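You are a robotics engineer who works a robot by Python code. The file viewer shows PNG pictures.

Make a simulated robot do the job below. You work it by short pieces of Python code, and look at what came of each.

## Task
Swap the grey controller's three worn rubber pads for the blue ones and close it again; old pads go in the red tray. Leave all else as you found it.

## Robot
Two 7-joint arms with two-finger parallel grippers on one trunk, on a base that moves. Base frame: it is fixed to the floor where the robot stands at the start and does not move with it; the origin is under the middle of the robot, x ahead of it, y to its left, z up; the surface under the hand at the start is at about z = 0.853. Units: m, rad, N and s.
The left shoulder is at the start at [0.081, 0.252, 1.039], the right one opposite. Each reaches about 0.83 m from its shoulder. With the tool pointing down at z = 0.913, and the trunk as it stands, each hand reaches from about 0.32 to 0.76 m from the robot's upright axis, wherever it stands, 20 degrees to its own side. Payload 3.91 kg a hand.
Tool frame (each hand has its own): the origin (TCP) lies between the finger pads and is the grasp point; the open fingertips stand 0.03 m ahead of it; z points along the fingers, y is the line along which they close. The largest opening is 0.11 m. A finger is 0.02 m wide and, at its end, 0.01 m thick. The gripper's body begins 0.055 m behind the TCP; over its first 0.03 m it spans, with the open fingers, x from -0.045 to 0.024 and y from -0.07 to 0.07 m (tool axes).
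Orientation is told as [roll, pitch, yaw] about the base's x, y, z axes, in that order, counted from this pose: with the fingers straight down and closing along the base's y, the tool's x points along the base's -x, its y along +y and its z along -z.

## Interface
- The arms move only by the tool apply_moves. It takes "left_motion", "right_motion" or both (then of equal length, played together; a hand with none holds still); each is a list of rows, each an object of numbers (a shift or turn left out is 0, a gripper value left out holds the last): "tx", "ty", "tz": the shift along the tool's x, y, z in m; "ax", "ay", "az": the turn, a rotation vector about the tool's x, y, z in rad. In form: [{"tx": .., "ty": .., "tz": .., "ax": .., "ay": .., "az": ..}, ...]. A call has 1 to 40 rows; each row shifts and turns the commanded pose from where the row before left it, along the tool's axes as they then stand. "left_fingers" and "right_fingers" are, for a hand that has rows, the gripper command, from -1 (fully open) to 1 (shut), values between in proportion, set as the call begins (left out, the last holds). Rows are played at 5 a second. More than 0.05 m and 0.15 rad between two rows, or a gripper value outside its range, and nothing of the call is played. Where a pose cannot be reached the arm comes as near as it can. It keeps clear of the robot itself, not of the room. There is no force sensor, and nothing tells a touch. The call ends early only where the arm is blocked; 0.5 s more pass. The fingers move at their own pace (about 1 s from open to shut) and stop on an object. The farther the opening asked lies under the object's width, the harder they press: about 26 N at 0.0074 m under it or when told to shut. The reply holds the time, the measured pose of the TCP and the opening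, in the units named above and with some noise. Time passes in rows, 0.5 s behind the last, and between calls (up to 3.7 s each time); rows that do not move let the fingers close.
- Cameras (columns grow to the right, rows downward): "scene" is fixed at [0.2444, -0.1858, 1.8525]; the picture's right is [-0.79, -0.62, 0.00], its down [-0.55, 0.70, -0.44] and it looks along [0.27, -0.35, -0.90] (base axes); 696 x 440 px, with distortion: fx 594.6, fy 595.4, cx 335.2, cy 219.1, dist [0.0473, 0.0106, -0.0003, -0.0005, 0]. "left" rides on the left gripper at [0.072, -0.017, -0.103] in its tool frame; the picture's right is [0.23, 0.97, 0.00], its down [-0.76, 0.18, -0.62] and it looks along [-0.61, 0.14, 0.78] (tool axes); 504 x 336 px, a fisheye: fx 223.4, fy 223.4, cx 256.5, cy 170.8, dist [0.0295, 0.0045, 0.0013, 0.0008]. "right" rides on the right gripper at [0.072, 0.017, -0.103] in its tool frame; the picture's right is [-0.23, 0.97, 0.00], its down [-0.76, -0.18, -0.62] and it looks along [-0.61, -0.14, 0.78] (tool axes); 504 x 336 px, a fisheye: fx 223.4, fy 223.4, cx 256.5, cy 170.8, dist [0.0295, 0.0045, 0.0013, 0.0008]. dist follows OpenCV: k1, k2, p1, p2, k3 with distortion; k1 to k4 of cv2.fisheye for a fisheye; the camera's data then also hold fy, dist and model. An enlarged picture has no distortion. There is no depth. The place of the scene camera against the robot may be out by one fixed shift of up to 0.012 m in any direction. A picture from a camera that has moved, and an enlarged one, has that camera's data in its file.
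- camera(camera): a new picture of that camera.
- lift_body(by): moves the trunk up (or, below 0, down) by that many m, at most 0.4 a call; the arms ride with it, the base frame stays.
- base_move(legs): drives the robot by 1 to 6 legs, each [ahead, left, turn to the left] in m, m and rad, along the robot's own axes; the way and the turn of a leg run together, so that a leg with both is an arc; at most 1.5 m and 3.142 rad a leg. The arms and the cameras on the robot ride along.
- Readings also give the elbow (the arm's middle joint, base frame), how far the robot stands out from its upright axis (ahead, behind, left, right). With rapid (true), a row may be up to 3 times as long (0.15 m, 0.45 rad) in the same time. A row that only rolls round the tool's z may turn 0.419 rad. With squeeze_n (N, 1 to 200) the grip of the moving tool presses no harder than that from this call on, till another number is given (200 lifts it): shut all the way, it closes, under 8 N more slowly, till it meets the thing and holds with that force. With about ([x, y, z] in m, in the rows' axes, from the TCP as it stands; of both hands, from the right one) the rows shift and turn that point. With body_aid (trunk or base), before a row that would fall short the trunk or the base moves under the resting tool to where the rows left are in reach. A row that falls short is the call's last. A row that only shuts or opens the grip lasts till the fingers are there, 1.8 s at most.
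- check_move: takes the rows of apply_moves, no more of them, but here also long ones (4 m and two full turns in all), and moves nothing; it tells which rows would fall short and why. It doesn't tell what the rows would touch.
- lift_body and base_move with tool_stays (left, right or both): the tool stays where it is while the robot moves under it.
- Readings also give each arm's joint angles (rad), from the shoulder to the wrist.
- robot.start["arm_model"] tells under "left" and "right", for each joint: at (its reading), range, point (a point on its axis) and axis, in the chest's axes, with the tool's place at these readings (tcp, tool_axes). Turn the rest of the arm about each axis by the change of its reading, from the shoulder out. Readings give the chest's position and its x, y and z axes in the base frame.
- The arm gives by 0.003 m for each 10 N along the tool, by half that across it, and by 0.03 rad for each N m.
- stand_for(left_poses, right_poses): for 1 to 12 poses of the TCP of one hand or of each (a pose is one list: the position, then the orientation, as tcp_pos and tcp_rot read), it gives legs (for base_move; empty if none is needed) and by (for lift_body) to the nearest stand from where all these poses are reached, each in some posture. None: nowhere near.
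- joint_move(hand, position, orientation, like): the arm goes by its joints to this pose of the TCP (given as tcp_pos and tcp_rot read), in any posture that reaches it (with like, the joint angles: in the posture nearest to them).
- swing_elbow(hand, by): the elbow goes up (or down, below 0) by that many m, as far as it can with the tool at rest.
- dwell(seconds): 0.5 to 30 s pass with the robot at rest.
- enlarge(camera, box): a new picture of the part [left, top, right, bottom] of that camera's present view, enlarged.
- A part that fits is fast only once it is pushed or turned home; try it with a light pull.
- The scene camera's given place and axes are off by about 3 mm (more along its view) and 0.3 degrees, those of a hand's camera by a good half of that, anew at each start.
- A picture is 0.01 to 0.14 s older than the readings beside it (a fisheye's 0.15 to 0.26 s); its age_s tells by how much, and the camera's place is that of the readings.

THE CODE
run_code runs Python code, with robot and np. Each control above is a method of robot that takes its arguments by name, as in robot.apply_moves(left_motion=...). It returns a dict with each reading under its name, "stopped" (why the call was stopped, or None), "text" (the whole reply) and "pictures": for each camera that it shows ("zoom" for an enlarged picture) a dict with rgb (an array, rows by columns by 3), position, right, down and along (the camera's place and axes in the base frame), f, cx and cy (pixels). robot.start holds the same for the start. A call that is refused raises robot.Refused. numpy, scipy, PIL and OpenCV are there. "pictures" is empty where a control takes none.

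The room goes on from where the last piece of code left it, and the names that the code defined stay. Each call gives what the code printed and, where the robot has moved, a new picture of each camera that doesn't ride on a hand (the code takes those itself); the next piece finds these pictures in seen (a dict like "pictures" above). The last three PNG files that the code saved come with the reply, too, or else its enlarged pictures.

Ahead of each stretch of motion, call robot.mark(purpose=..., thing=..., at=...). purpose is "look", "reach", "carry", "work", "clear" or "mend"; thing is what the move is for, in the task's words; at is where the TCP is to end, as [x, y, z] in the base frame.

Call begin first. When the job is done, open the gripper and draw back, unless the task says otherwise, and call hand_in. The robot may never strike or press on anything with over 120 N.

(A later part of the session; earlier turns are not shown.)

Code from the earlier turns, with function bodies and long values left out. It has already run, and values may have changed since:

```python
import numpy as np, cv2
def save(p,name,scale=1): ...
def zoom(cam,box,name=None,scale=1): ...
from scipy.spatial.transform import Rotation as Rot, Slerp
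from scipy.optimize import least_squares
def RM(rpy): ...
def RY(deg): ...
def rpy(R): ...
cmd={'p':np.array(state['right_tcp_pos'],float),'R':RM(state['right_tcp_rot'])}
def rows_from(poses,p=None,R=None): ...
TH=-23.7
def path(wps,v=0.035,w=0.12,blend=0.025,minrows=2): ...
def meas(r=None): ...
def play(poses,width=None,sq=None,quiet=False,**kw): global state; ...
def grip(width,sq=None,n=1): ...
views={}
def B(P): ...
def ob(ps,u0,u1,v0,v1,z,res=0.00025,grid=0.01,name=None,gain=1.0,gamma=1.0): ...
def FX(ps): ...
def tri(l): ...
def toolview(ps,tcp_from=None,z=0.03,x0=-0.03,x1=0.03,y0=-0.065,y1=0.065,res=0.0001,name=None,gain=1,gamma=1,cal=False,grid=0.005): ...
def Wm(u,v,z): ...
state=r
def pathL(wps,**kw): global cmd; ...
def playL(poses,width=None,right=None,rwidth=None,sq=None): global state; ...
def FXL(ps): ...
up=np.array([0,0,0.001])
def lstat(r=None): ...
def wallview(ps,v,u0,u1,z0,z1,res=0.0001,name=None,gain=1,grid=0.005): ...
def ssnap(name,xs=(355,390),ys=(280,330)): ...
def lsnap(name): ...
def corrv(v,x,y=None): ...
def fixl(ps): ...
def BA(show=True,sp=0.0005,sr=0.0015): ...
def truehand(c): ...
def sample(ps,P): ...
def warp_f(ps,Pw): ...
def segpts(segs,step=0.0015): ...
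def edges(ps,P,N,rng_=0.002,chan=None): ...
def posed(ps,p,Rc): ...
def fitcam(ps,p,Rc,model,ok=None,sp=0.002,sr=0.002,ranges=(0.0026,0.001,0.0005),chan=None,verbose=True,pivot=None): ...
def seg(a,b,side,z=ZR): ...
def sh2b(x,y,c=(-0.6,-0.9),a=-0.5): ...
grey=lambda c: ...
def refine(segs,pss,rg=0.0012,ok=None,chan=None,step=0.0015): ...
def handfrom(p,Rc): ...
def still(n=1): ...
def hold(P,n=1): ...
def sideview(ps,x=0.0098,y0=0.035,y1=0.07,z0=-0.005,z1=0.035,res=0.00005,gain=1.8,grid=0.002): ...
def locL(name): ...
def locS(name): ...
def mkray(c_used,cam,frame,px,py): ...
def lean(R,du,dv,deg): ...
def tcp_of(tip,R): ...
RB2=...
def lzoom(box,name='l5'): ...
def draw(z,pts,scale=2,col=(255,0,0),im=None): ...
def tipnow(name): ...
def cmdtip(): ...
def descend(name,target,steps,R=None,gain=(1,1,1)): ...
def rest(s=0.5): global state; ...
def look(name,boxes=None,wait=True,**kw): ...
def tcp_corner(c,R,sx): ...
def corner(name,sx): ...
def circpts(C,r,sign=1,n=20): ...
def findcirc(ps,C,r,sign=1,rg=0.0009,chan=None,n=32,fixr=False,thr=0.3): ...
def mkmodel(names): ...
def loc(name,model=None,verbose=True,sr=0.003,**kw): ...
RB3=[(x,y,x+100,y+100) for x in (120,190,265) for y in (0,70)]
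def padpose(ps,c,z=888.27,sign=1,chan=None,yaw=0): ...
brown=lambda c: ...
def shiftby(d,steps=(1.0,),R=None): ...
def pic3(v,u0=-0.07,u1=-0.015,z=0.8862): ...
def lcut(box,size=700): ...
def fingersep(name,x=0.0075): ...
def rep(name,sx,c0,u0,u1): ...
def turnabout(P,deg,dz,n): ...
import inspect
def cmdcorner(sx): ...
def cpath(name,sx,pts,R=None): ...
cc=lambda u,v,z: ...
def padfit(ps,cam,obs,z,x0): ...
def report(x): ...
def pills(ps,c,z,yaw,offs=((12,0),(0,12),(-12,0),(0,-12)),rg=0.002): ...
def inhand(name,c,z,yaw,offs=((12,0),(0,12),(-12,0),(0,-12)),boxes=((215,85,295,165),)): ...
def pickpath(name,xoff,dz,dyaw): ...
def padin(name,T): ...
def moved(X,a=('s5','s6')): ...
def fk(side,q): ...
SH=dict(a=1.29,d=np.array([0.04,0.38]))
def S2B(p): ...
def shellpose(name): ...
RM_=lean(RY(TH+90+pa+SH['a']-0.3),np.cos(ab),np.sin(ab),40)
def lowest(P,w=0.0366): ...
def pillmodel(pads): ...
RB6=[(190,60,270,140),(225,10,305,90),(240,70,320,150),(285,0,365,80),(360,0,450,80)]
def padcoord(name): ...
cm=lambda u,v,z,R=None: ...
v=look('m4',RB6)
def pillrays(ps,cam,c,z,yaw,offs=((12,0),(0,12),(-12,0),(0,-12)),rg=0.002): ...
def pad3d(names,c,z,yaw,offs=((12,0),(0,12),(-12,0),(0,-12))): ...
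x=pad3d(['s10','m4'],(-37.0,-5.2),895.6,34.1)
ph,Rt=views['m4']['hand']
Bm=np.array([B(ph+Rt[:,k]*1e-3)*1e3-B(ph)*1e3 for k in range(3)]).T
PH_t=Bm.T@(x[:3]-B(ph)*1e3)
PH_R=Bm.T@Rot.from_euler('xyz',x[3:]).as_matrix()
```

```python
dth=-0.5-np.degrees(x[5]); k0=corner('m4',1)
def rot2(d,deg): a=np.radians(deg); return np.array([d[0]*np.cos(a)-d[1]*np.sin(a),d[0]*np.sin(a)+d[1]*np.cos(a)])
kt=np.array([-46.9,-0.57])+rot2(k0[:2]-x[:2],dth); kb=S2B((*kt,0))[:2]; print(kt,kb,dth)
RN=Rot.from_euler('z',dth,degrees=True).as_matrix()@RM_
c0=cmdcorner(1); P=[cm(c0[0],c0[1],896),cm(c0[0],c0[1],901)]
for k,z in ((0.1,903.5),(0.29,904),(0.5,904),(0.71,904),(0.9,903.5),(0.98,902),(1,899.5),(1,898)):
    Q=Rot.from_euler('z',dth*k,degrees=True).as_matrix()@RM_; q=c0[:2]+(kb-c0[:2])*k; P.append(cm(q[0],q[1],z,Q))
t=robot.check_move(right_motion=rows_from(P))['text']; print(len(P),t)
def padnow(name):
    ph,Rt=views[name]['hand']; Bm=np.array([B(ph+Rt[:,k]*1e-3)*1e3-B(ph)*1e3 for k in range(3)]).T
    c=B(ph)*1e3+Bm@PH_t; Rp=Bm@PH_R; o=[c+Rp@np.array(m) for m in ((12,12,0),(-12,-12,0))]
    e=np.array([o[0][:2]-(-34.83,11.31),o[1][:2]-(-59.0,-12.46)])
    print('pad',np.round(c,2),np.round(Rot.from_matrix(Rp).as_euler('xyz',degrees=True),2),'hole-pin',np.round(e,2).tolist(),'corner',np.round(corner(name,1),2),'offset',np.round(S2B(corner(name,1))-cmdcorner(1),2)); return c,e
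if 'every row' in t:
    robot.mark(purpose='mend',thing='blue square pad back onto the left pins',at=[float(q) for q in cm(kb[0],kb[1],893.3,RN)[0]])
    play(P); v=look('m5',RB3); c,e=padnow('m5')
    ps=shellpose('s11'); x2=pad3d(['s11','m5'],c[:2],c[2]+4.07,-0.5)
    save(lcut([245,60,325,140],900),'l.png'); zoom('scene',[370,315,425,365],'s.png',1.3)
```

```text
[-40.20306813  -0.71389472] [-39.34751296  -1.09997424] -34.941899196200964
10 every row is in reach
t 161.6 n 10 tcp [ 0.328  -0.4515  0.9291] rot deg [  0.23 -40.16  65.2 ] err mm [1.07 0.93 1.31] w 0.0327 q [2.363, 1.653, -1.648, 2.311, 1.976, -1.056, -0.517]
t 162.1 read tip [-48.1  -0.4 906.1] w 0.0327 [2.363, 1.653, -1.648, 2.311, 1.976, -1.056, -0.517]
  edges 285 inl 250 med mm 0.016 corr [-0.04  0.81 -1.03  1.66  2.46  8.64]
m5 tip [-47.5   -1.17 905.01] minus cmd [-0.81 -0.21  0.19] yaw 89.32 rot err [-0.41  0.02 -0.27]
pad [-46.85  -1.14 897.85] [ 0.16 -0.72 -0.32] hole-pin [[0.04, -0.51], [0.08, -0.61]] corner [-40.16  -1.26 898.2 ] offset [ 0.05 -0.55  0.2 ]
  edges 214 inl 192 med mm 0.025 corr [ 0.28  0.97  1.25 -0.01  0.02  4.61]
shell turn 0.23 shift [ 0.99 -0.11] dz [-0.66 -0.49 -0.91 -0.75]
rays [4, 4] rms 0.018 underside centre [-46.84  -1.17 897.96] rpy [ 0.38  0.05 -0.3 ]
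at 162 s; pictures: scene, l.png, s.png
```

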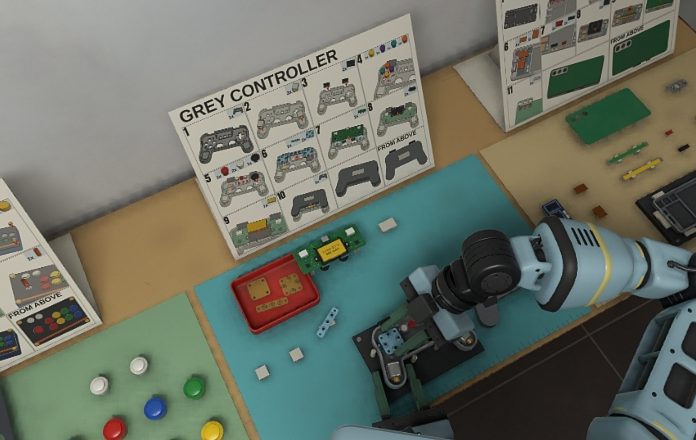

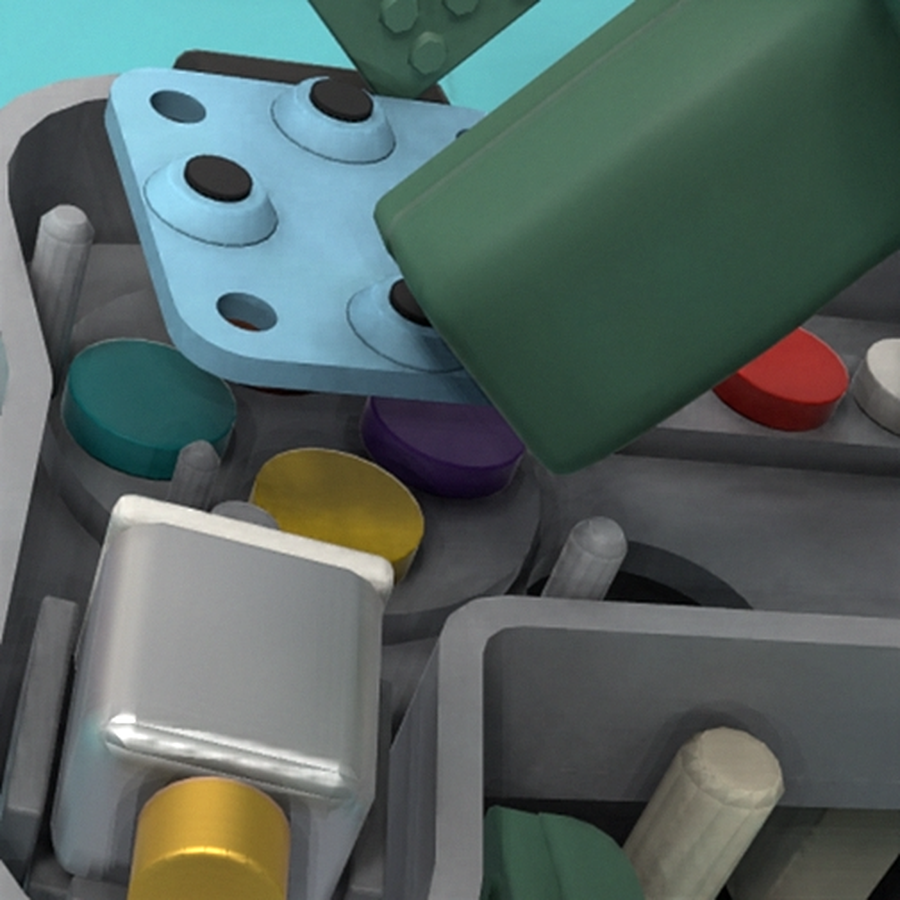

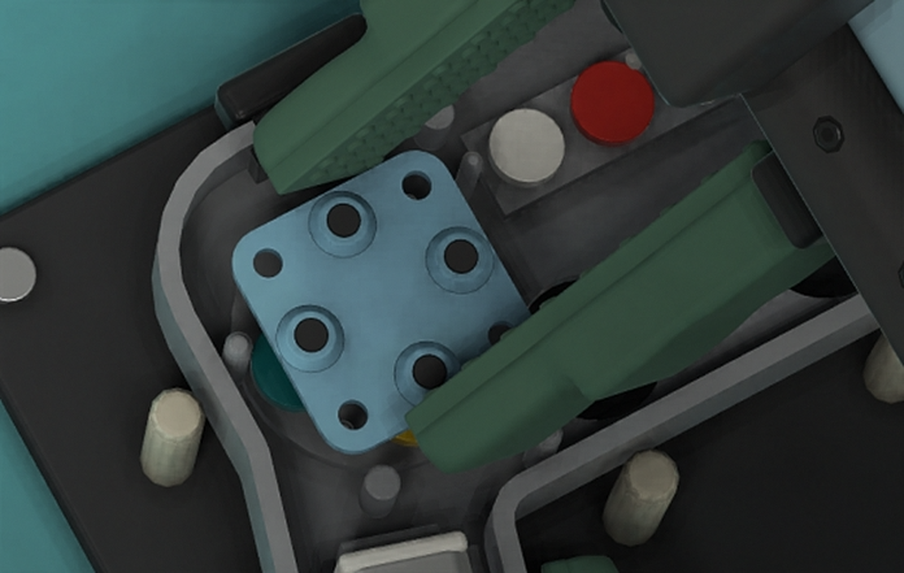

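```python
play([cm(kb[0],kb[1]+0.45,z,RN) for z in (895.5,893.5,892.5)])
v=look('m6',RB3); c,e=padnow('m6')
if np.linalg.norm(e,axis=1).max()<0.8 and corner('m6',1)[2]>891.6:
    robot.mark(purpose='clear',thing='blue square pad on the left pins',at=[float(q) for q in cmd['p']])
    grip(0.0375,n=1); rest()
    ps=shellpose('s12'); print(pills(ps,(-46.9,-0.6),888.3,-0.5))
save(lcut([245,60,325,140],900),'l.png'); zoom('scene',[370,315,425,365],'s.png',1.3); save(lcut([240,50,420,170],900),'l2.png')
```

```text
t 163.0 n 3 tcp [ 0.3285 -0.4516  0.9227] rot deg [  0.23 -39.99  65.26] err mm [1.16 1.01 0.41] w 0.0327 q [2.349, 1.656, -1.656, 2.313, 1.965, -1.04, -0.525]
t 163.5 read tip [-48.1   0.1 899.8] w 0.0327 [2.349, 1.656, -1.656, 2.313, 1.965, -1.04, -0.525]
  edges 257 inl 221 med mm 0.019 corr [-0.87  1.14  0.2   0.8   2.95  7.82]
m6 tip [-47.56  -1.42 898.63] minus cmd [-0.87 -0.91 -0.68] yaw 89.32 rot err [-0.42  0.01 -0.27]
pad [-46.91  -1.39 891.48] [ 0.14 -0.72 -0.31] hole-pin [[-0.02, -0.77], [0.02, -0.87]] corner [-40.22  -1.51 891.82] offset [ 0.13 -1.14 -0.68]
at 164 s; pictures: scene, l.png, s.png, l2.png
```

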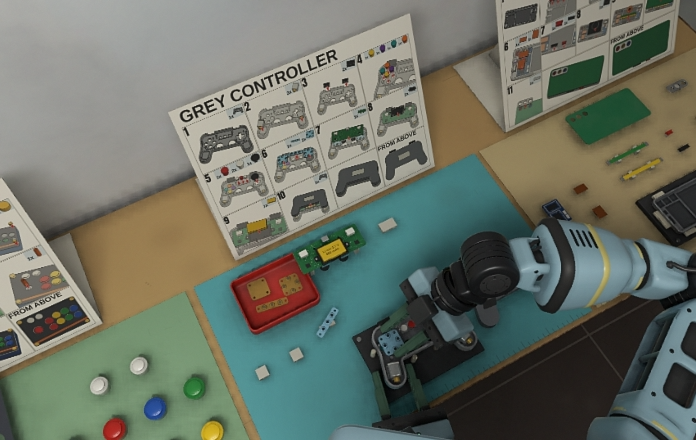

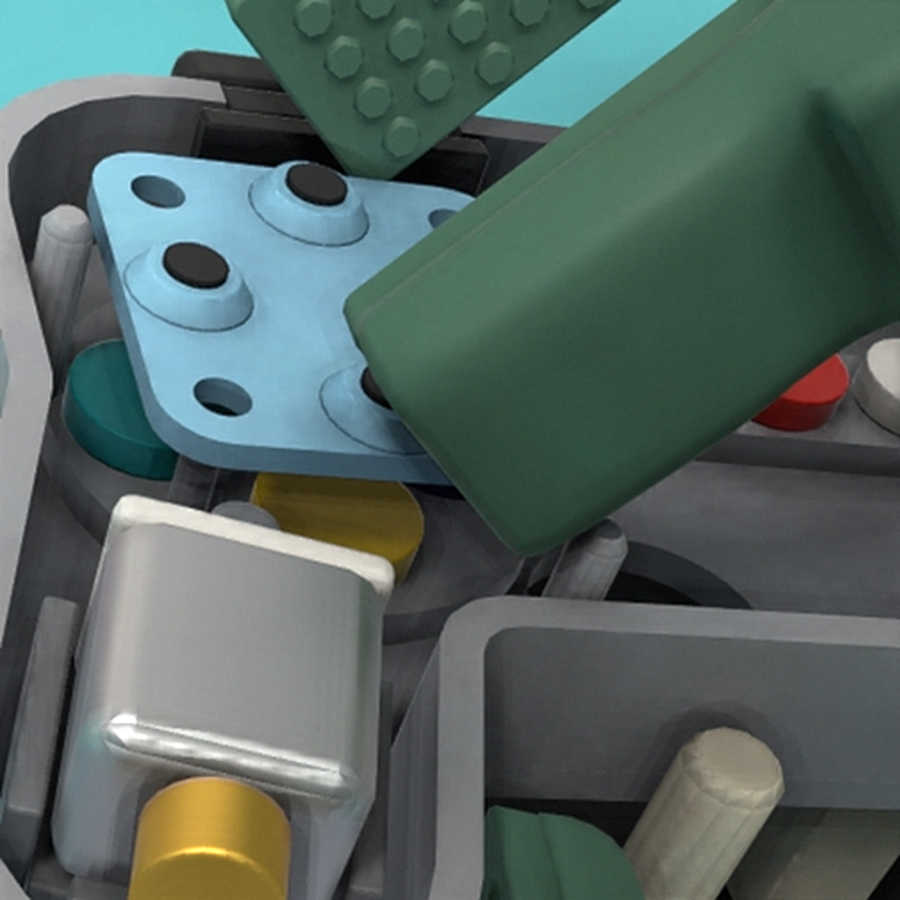

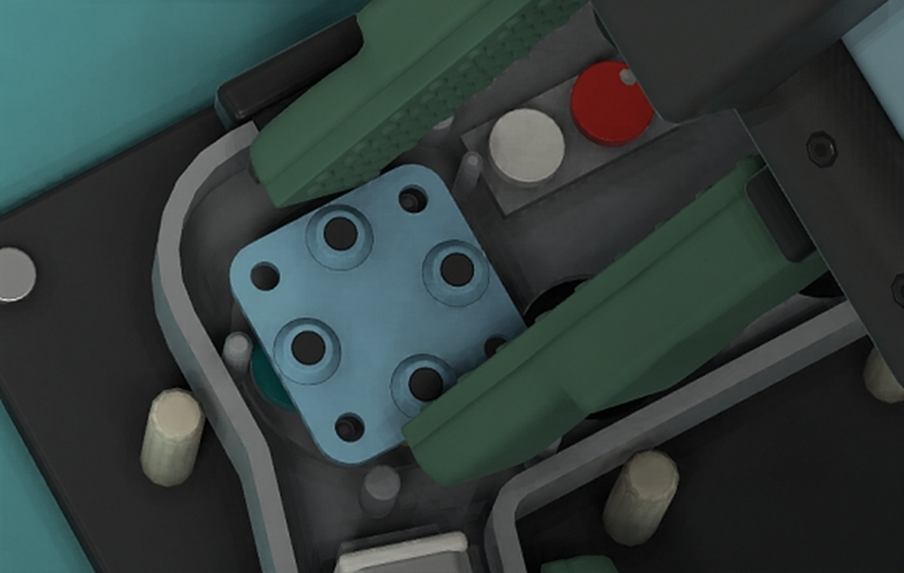

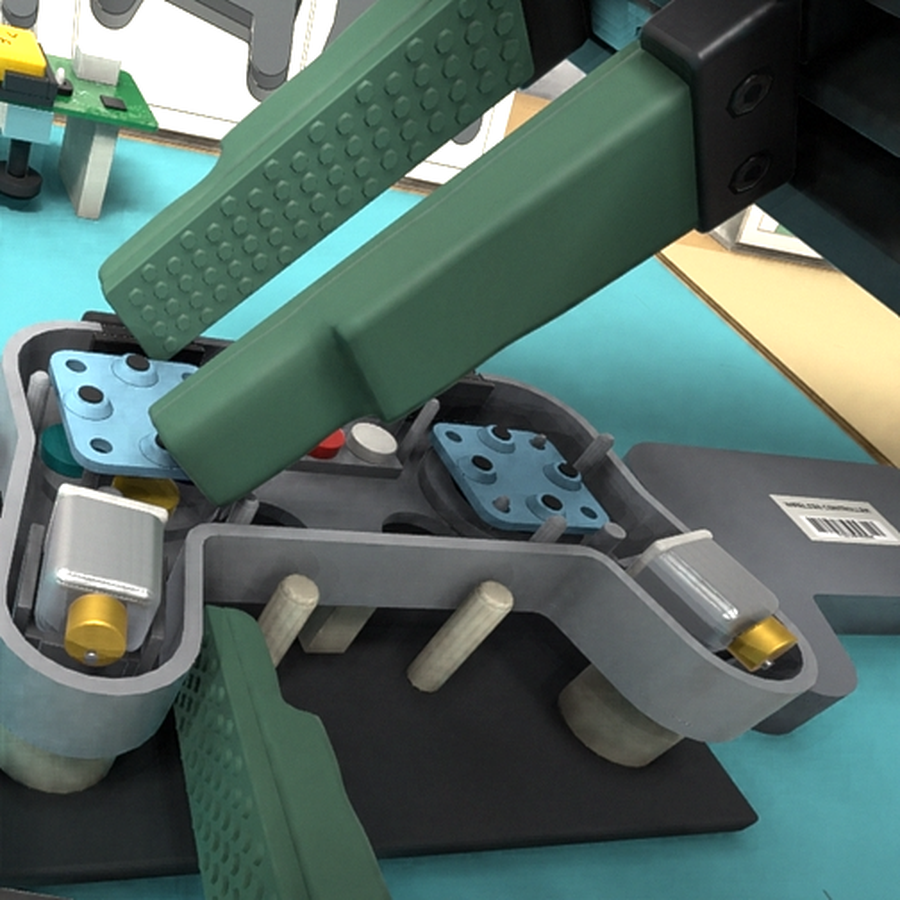

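```python
play([cm(kb[0],kb[1]+1.25,892.8,RN)])
v=look('m7',RB3); c,e=padnow('m7')
if np.linalg.norm(e,axis=1).max()<0.8 and corner('m7',1)[2]>891.6:
    robot.mark(purpose='clear',thing='blue square pad on the left pins',at=[float(q) for q in cmd['p']])
    grip(0.0375,n=1); rest()
    ps=shellpose('s12'); print(pills(ps,(-46.9,-0.6),888.3,-0.5))
save(lcut([245,60,325,140],900),'l.png'); zoom('scene',[370,315,425,365],'s.png',1.3); save(lcut([240,50,420,170],900),'l2.png')
```

```text
t 164.2 n 1 tcp [ 0.3286 -0.4515  0.9229] rot deg [  0.11 -39.99  65.37] err mm [0.52 1.44 0.31] w 0.0327 q [2.349, 1.651, -1.655, 2.309, 1.967, -1.04, -0.524]
t 164.7 read tip [-48.3   0.  899.7] w 0.0327 [2.349, 1.651, -1.655, 2.309, 1.965, -1.04, -0.524]
  edges 264 inl 227 med mm 0.018 corr [-1.15  1.42 -1.19  1.06  2.62  9.23]
m7 tip [-48.15  -0.37 899.29] minus cmd [-1.46 -0.66 -0.32] yaw 89.34 rot err [-0.42  0.02 -0.29]
pad [-47.5   -0.34 892.14] [ 0.16 -0.72 -0.3 ] hole-pin [[-0.61, 0.29], [-0.56, 0.18]] corner [-40.81  -0.46 892.48] offset [-0.47 -0.89 -0.32]
t 165.2 n 1 tcp [ 0.3285 -0.4514  0.9227] rot deg [  0.23 -39.99  65.37] err mm [0.42 1.54 0.11] w 0.037 q [2.349, 1.651, -1.655, 2.309, 1.965, -1.04, -0.524]
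t 165.7 read tip [-48.3   0.  899.7] w 0.037 [2.349, 1.651, -1.655, 2.309, 1.965, -1.04, -0.524]
  edges 215 inl 192 med mm 0.026 corr [ 0.28  0.98  1.28 -0.01  0.02  4.61]
shell turn 0.23 shift [ 1.   -0.11] dz [-0.69 -0.52 -0.94 -0.78]
(array([-47.06005723,  -0.31065813]), np.float64(-0.3743148008220842), np.float64(1.00222735648845), 4)
at 166 s; pictures: scene, l.png, s.png, l2.png
```

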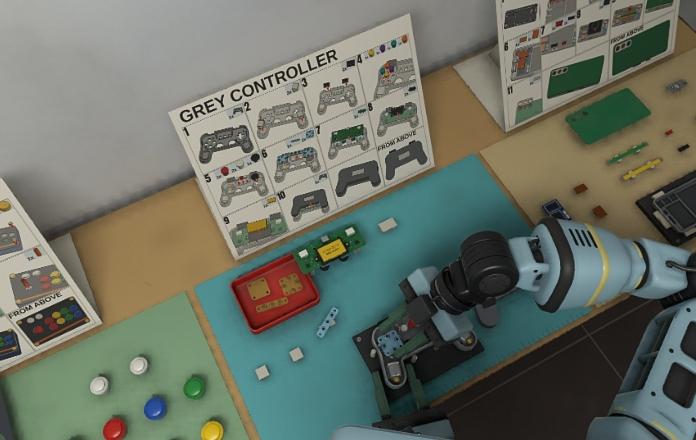

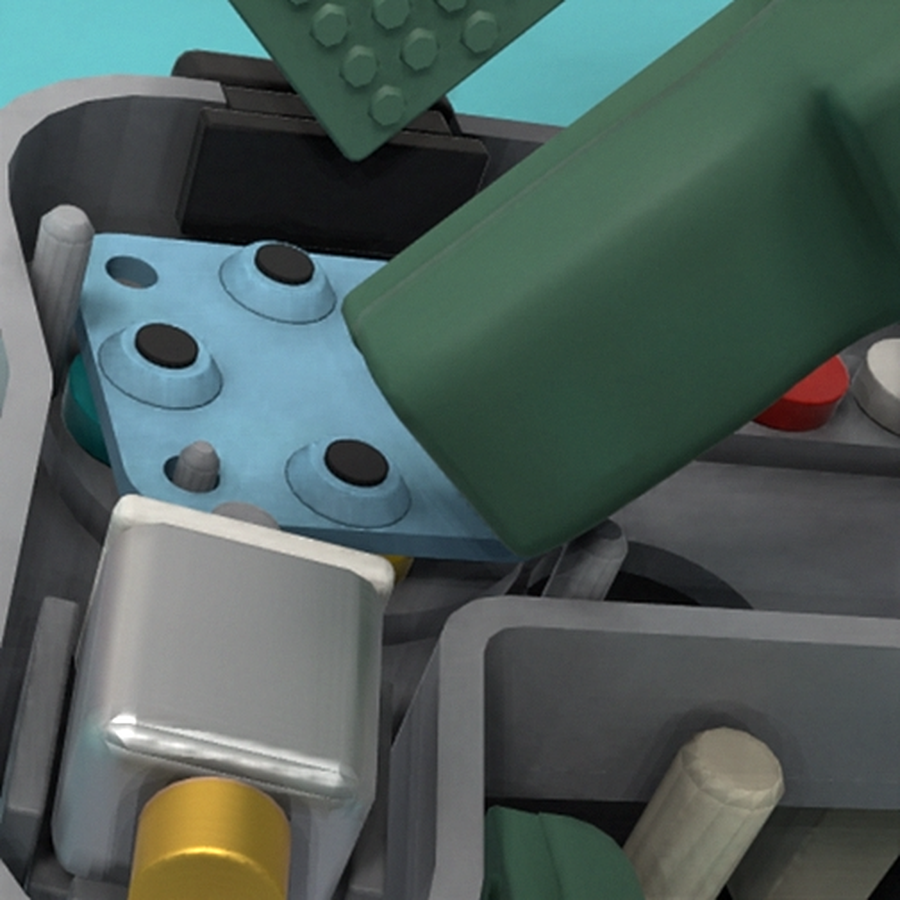

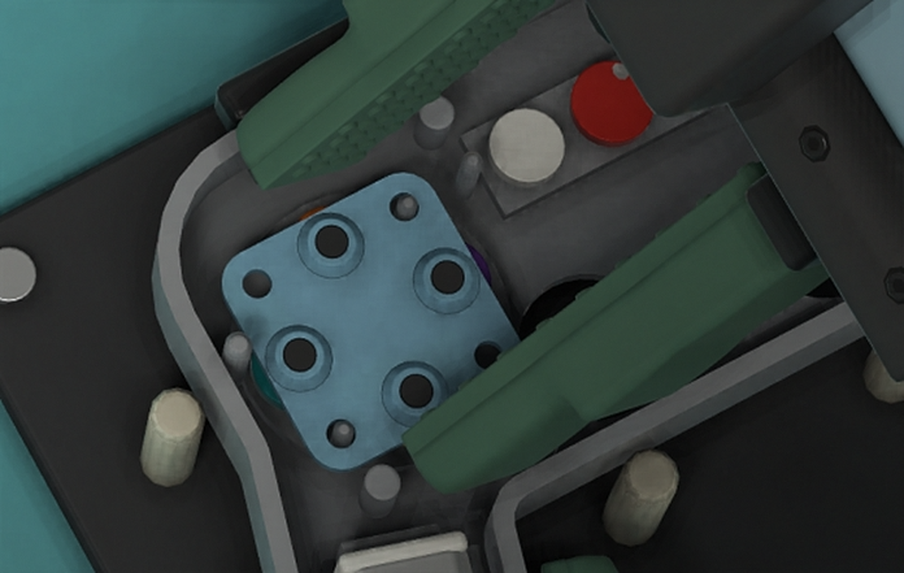

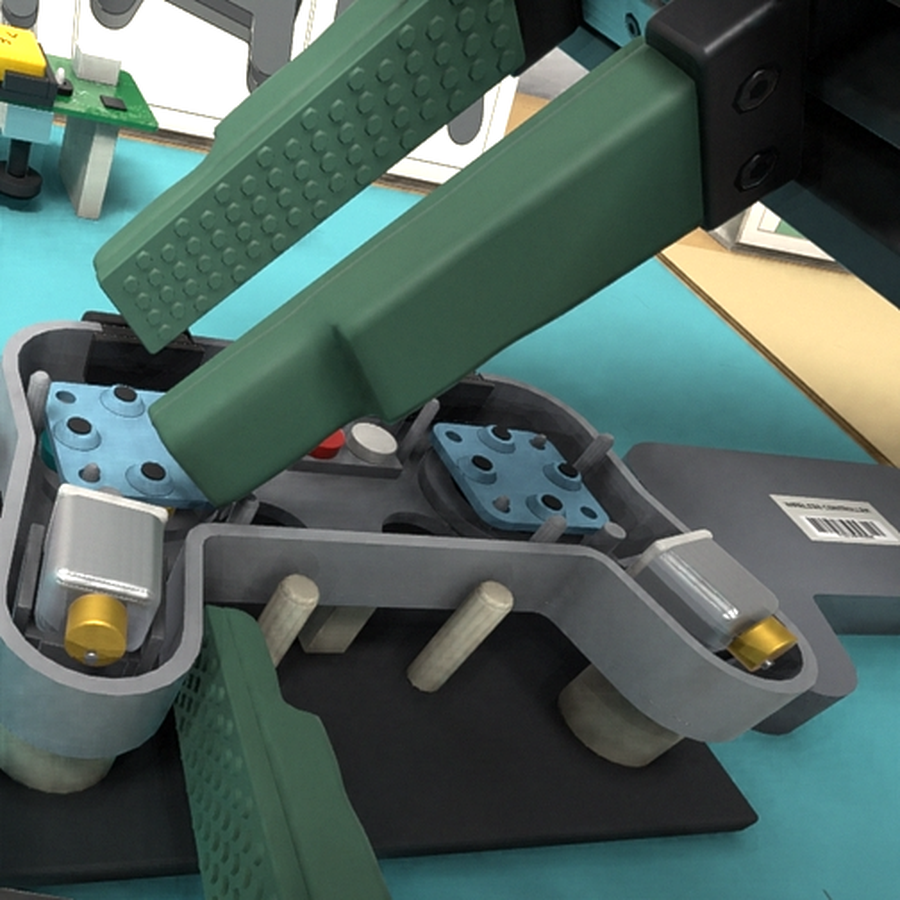

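```python
zs=[zoom('scene',[285,290,370,350])]; psS=FX(zs)
OFF3=((-14,0),(0,0),(14,0))
print(pills(psS,(-117,84.6),864.6,31,OFF3))
ob(psS,-0.155,-0.08,0.055,0.115,0.8626,res=0.00008,name='o.png',gain=1.5,grid=0.002)
RS3=RY(TH+90+31)
c=cmdcorner(1); P=[cm(c[0],c[1],z,RN) for z in (896,904)]
keep=dict(cmd); cmd['p'],cmd['R']=P[-1]
P+=path([(tcp_corner((c[0]-3,c[1]+3,925),RN,1),RN),(tcp_of((-114,81,915),RS3),RS3),(tcp_of((-117,84.6,880),RS3),RS3)],v=0.03,w=0.12,blend=0.015); cmd.update(keep)
P+=[(tcp_of((-117,84.6,876),RS3),RS3)]
print(lowest(P)); t=robot.check_move(right_motion=rows_from(P))['text']; print(len(P),t)
```

```text
(array([-117.65771854,   84.72789622]), np.float64(30.984310569686254), np.float64(0.9990725959018588), 3)
[[ -46.7    0.3  895.9]
 [ -46.7    0.3  903.9]
 [ -48.2    1.8  914.7]
 [ -53.2    7.   923.9]
 [ -61.5   16.1  921.3]
 [ -69.6   25.3  919.2]
 [ -77.6   34.7  917.4]
 [ -85.4   44.3  916. ]
 [ -93.3   54.1  915.1]
 [-101.1   64.1  914.5]
 [-108.8   74.2  914.4]
 [-114.6   81.8  904.8]
 [-116.3   83.8  887.7]
 [-117.    84.6  879.5]
 [-117.    84.6  875.5]]
15 every row is in reach
at 166 s; pictures: scene, o.png
```

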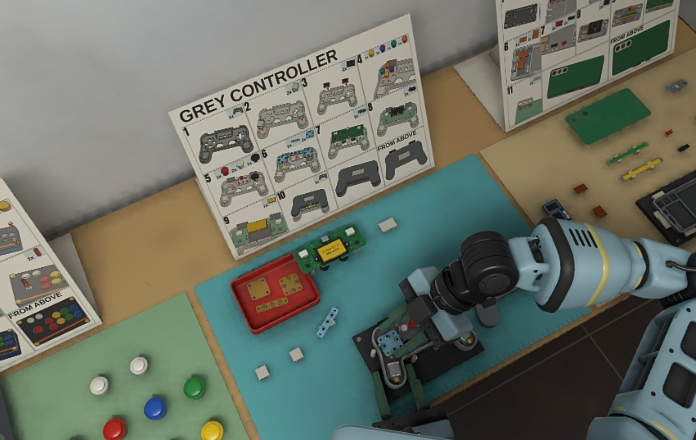

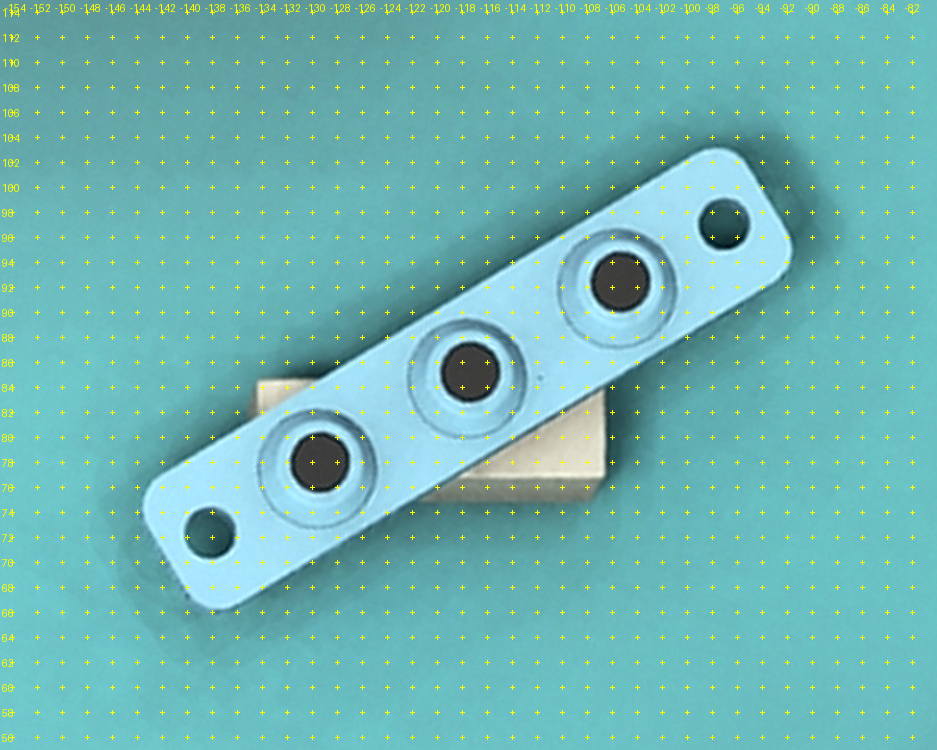

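```python
robot.mark(purpose='reach',thing='blue strip pad',at=[float(q) for q in tcp_of((-117,84.6,861.5),RS3)])
play(P,width=0.020); rest()
v=inhand('c1',(-117.3,84.8),865.5,31,offs=OFF3,boxes=((205,60,305,160),))
ob(v['ps'],-0.155,-0.08,0.055,0.115,0.8635,res=0.00008,name='o.png',gain=1.5,grid=0.002)
ps=shellpose('s13'); print(pills(ps,(-46.9,-0.6),888.3,-0.5),pills(ps,(45.5,-1.3),888.3,-0.5))
save(lcut([240,50,420,170],900),'l2.png')
```

```text
t 169.1 n 15 tcp [ 0.4426 -0.4056  0.9087] rot deg [-0.06 -0.11 97.17] err mm [ 1.11 -0.73  2.7 ] w 0.0205 q [2.389, 0.909, -1.695, 1.836, 1.724, -1.588, -0.744]
t 169.6 read tip [-116.9   85.9  878.8] w 0.0205 [2.389, 0.909, -1.695, 1.836, 1.726, -1.588, -0.744]
pills 1
  edges 492 inl 446 med mm 0.022 corr [0.33 0.81 0.52 0.   3.85 4.89]
shell turn 0.22 shift [ 0.86 -0.22] dz [ 0.01 -0.02  0.05  0.02]
(array([-47.09911187,  -0.37995538]), np.float64(-0.3340852251751167), np.float64(1.0010911731014023), 4) (array([45.7882944, -1.2659988]), np.float64(-0.1379337343648429), np.float64(1.0012686914160953), 4)
at 170 s; pictures: scene, o.png, l2.png
```

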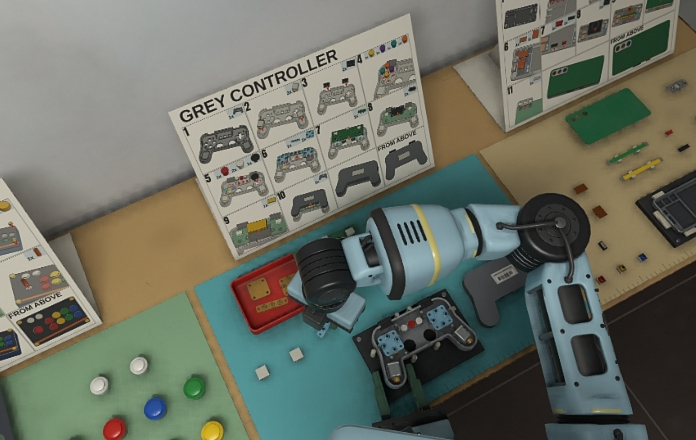

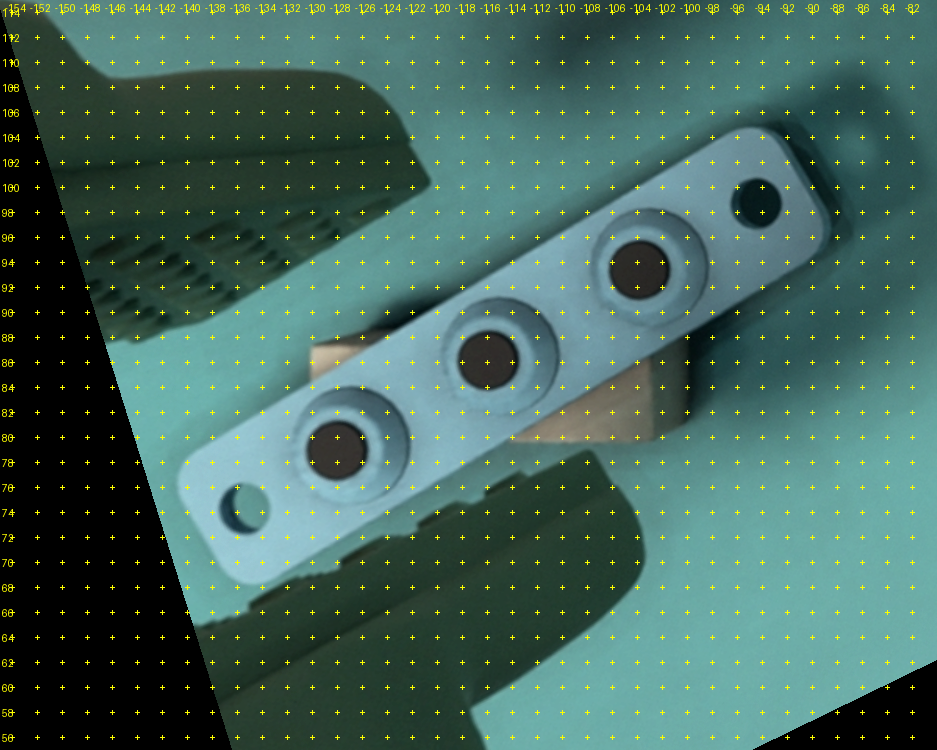

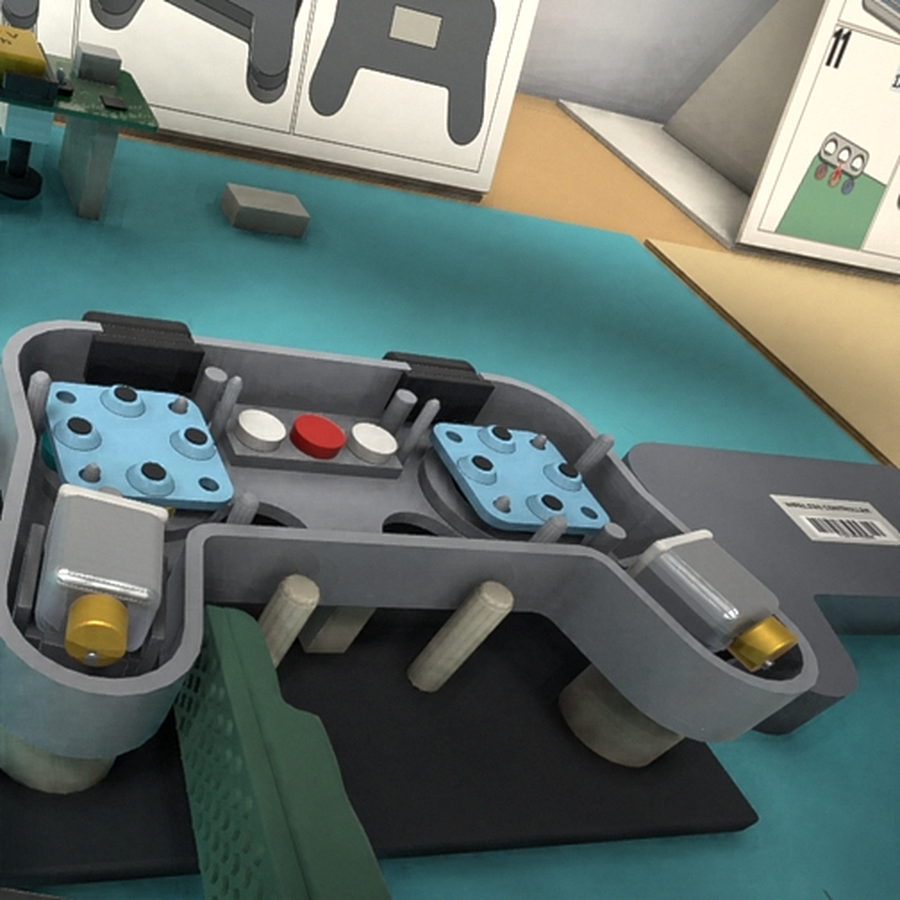

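```python
v=inhand('c1',(-115.2,86.5),865.5,31,offs=OFF3,boxes=((205,60,305,160),(220,100,280,170)))
ps=v['ps']; C=B(v['cam'][0])*1e3
H=[]
for c in ((-135.4,74.3),(-94.5,98.8)):
    Cc,r,q=findcirc(ps,Wm(c[0],c[1],863.5),0.00205,-1,rg=0.0006,n=32); print(np.round(B(Cc)*1e3,2),r,q); H.append(B(Cc)*1e3)
s=np.linalg.norm(H[0]-H[1])/48; print('scale',s,'top z',C[2]+(863.5-C[2])/s)
```

```text
pills 3 centre [-115.48   86.33] z 864.52 turn 30.84 | tool [-0.19  0.29 43.76] hand yaw 120.8 tip [-115.43   86.67  878.28] cmd [-117.    84.6  876. ]
[-135.49   74.26  863.5 ] 0.0020282193564312547 1.0
[-94.54  98.74 863.5 ] 0.0019971322862813406 1.0
scale 0.9937896791074768 top z 862.5937380976245
at 170 s; pictures: 1000_zoom.png, 1001_zoom.png
```

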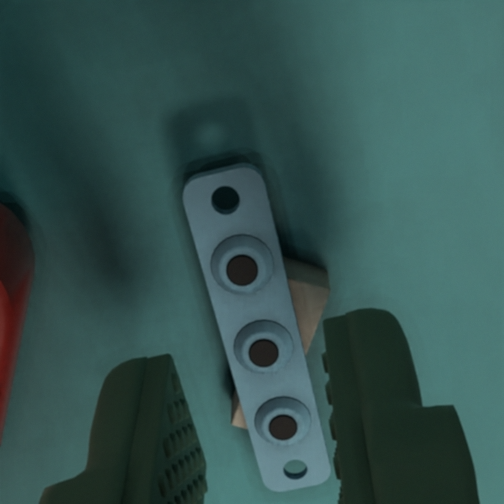

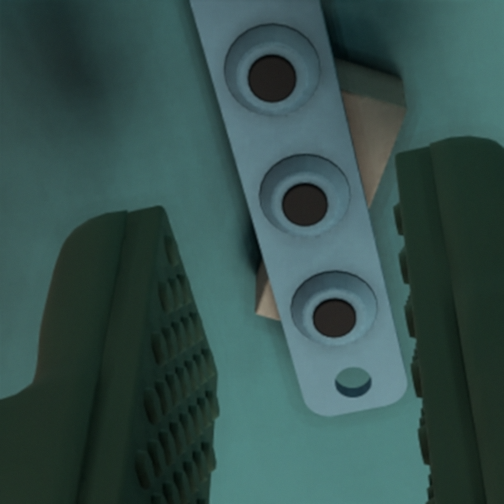

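```python
R0=cmd['R']; d=R0@np.array([0.0,0.3,0])*1e-3+0.5*(meas()[0]-cmd['p'])*np.array([1,1,0])
P=[(cmd['p']+d*a-up*15.6*k,R0) for a,k in ((0.6,0.35),(1,0.7),(1,0.92),(1,1))]
robot.mark(purpose='reach',thing='blue strip pad',at=[float(q) for q in P[-1][0]])
play(P); rest()
v=inhand('c2',(-115.48,86.33),864.6,30.9,offs=OFF3,boxes=((205,70,305,170),))
toolview(v['zs'],z=0.0285,x0=-0.032,x1=0.032,y0=-0.026,y1=0.026,cal=True,gain=1.8,res=0.00008,grid=0.002,name='o.png')
save(lcut([150,40,250,120],900),'l2.png')
```

```text
t 170.8 n 4 tcp [ 0.4412 -0.4045  0.8914] rot deg [-0.06 -0.11 97.17] err mm [-0.55  0.72  1.  ] w 0.0205 q [2.374, 0.913, -1.728, 1.848, 1.703, -1.546, -0.738]
t 171.3 read tip [-117.6   84.3  861.7] w 0.0205 [2.374, 0.911, -1.728, 1.848, 1.705, -1.546, -0.738]
pills 3 centre [-116.85   85.53] z 865.2 turn 30.8 | tool [ 0.27 -0.58 27.16] hand yaw 23.44 tip [-116.79   84.9   862.36] cmd [-116.78   84.98  860.4 ]
at 171 s; pictures: scene, o.png, l2.png
```

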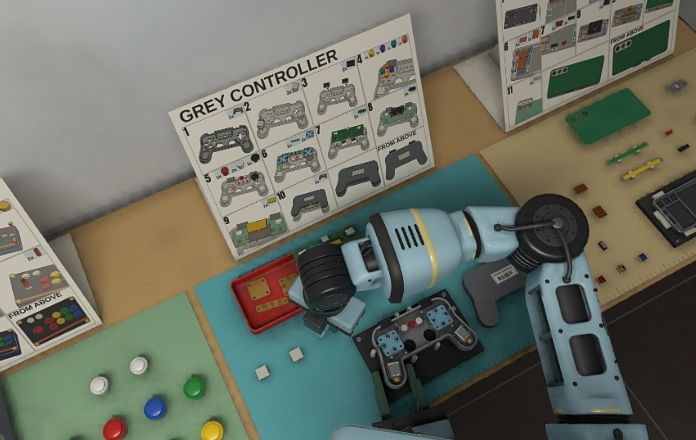

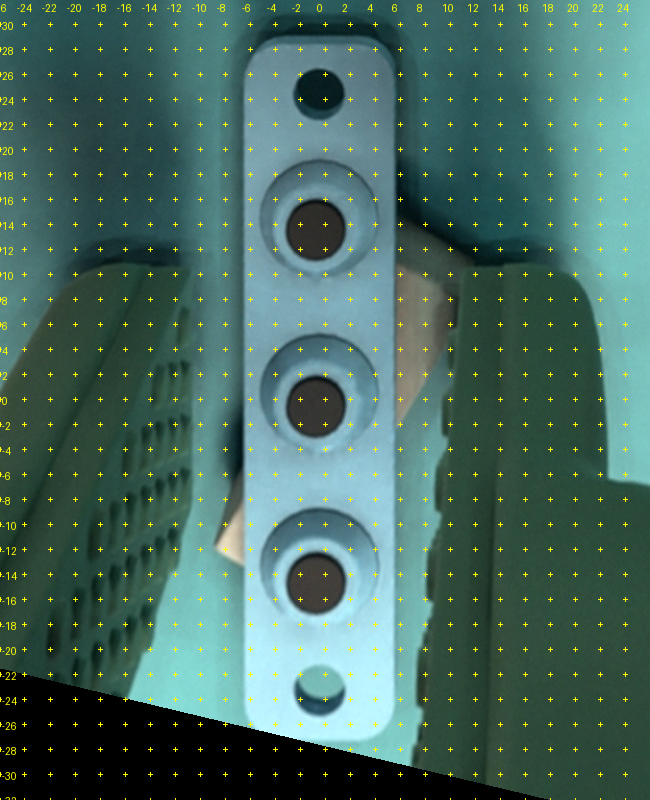

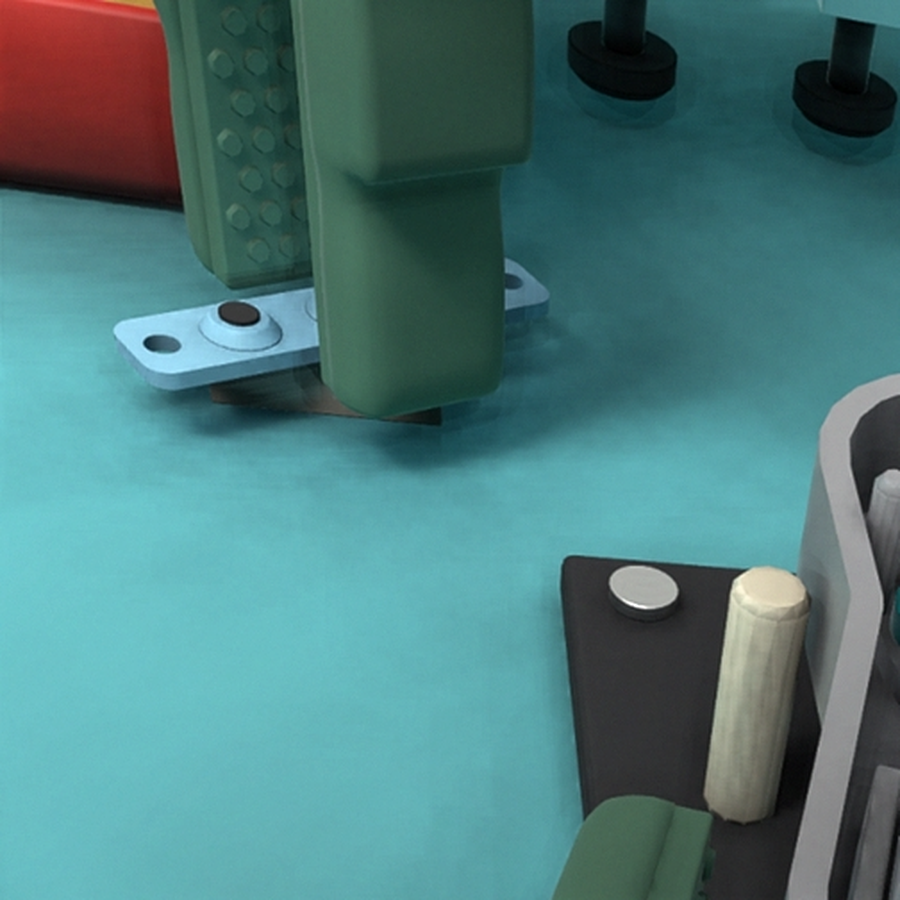

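```python
grip(0.0,sq=11,n=2); print(state['right_grip_width'])
RS4=RY(TH+89.5+SH['a']-0.35); tS=S2B((-0.69-0.3,10.965,0))
c=cmdtip(); R0=cmd['R']
P=[(tcp_of((c[0],c[1],c[2]+z),R0),R0) for z in (3,12)]
keep=dict(cmd); cmd['p'],cmd['R']=P[-1]
P+=path([(tcp_of((c[0]+4,c[1]-3,922),R0),R0),(tcp_of((tS[0]-2,tS[1]+1,924),RS4),RS4),(tcp_of((tS[0],tS[1],906),RS4),RS4)],v=0.028,w=0.12,blend=0.018); cmd.update(keep)
P+=[(tcp_of((tS[0],tS[1],z),RS4),RS4) for z in (902.5,901)]
print(lowest(P,0.012)); t=robot.check_move(right_motion=rows_from(P))['text']; print(len(P),t)
if 'every row' in t and 0.0105<state['right_grip_width']<0.0125:
    robot.mark(purpose='carry',thing='blue strip pad to its pins',at=[float(q) for q in tcp_of((tS[0],tS[1],892.2),RS4)])
    play(P); v=look('c3',RB2)
    toolview(v['zs'],z=0.029,x0=-0.032,x1=0.036,y0=-0.026,y1=0.026,cal=True,gain=1.8,res=0.00008,grid=0.002,name='o.png')
    save(lcut([265,55,355,135],900),'l2.png')
```

```text
t 172.4 n 2 tcp [ 0.4415 -0.4043  0.8918] rot deg [-0.06 -0.11 97.17] err mm [-0.25  0.92  1.4 ] w 0.0111 q [2.374, 0.911, -1.728, 1.848, 1.705, -1.546, -0.738]
0.0111
[[-116.8   85.   862.9]
 [-116.8   85.   871.9]
 [-115.9   84.3  882.9]
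 [-114.1   83.   904.8]
 [-108.    79.   920.9]
 [ -96.9   71.9  921.8]
 [ -85.4   64.6  922. ]
 [ -74.    57.4  922.2]
 [ -62.6   50.1  922.4]
 [ -51.2   42.9  922.6]
 [ -39.8   35.6  922.8]
 [ -28.4   28.4  923. ]
 [ -16.9   21.1  923.2]
 [  -5.5   13.9  923.4]
 [  -1.1   11.2  913.7]
 [  -0.2   10.7  905.5]
 [  -0.2   10.7  902. ]
 [  -0.2   10.7  900.5]]
18 every row is in reach
t 176.3 n 18 tcp [ 0.3267 -0.4817  0.9313] rot deg [ -0.34  -0.11 163.01] err mm [-0.2   0.46  0.3 ] w 0.0111 q [2.436, 1.319, -1.599, 2.231, 1.778, -1.716, -1.887]
t 176.8 read tip [ -0.8  10.3 901.4] w 0.0111 [2.436, 1.319, -1.599, 2.231, 1.778, -1.716, -1.887]
  edges 280 inl 247 med mm 0.025 corr [-1.    1.11 -0.28  0.28 -0.26  6.58]
c3 tip [ -1.43   9.55 899.97] minus cmd [-1.26 -1.19 -1.03] yaw 89.82 rot err [ 0.21 -0.06 -0.45]
at 177 s; pictures: scene, o.png, l2.png
```

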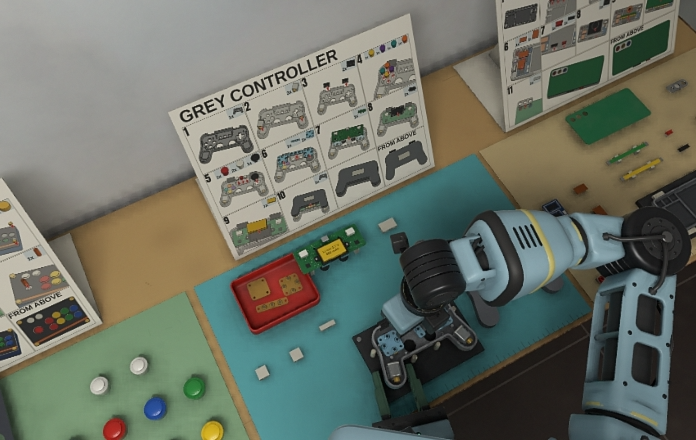

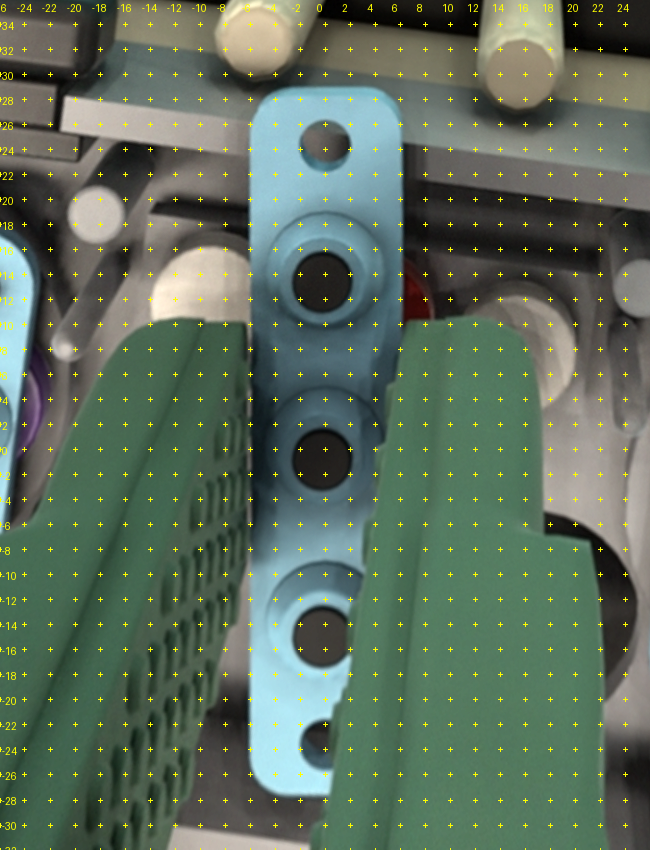

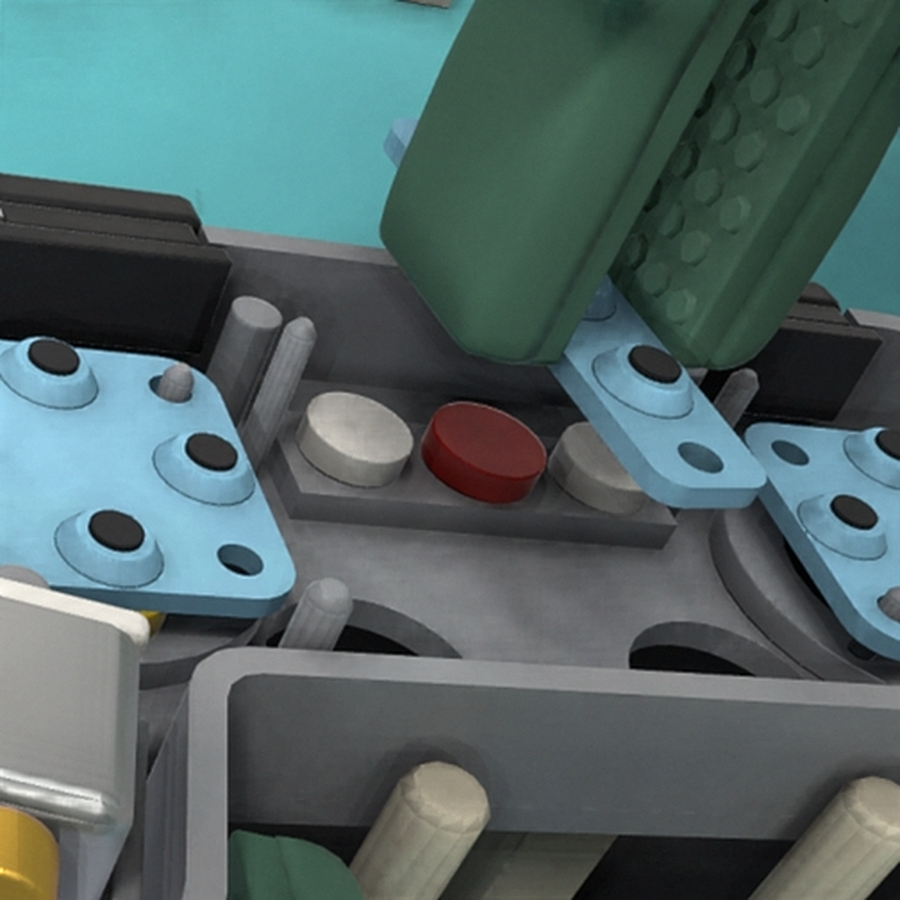

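```python
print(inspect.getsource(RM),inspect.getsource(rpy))
R0=np.diag([-1.,1,-1])
RS4=RY(TH+89.5+SH['a']-0.2); print(np.degrees(rpy(RS4)),np.degrees(rpy(cmd['R'])))
Rc_=cmd['R']; ang=Rot.from_matrix(Rc_.T@RS4).as_rotvec(); print(ang)
P=[(cmd['p'].copy(),Rc_@Rot.from_rotvec(ang*k).as_matrix()) for k in (0.08,0.24,0.43,0.62,0.8,0.93,1.0)]
t=robot.check_move(right_motion=rows_from(P))['text']; print(t)
if 'every row' in t and abs(ang[0])+abs(ang[1])<1e-6:
    robot.mark(purpose='mend',thing='blue strip pad (turn it along its pins)',at=[float(q) for q in cmd['p']])
    play(P); v=look('c4',RB2)
    toolview(v['zs'],z=0.029,x0=-0.032,x1=0.036,y0=-0.026,y1=0.026,cal=True,gain=1.8,res=0.00008,grid=0.002,name='o.png')
    save(lcut([265,55,355,135],900),'l2.png')
```

```text
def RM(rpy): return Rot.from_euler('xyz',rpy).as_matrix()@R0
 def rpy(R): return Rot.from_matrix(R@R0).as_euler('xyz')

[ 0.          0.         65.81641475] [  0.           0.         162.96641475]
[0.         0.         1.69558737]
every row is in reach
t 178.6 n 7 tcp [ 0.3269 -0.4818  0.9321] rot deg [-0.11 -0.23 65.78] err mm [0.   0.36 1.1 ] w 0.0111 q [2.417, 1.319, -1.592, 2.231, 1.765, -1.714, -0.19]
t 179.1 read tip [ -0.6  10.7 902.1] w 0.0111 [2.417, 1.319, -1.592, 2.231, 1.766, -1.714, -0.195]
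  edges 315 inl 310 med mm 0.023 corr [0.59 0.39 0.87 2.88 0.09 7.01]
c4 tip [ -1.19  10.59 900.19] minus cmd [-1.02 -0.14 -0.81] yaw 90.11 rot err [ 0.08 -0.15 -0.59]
at 179 s; pictures: scene, o.png, l2.png
```

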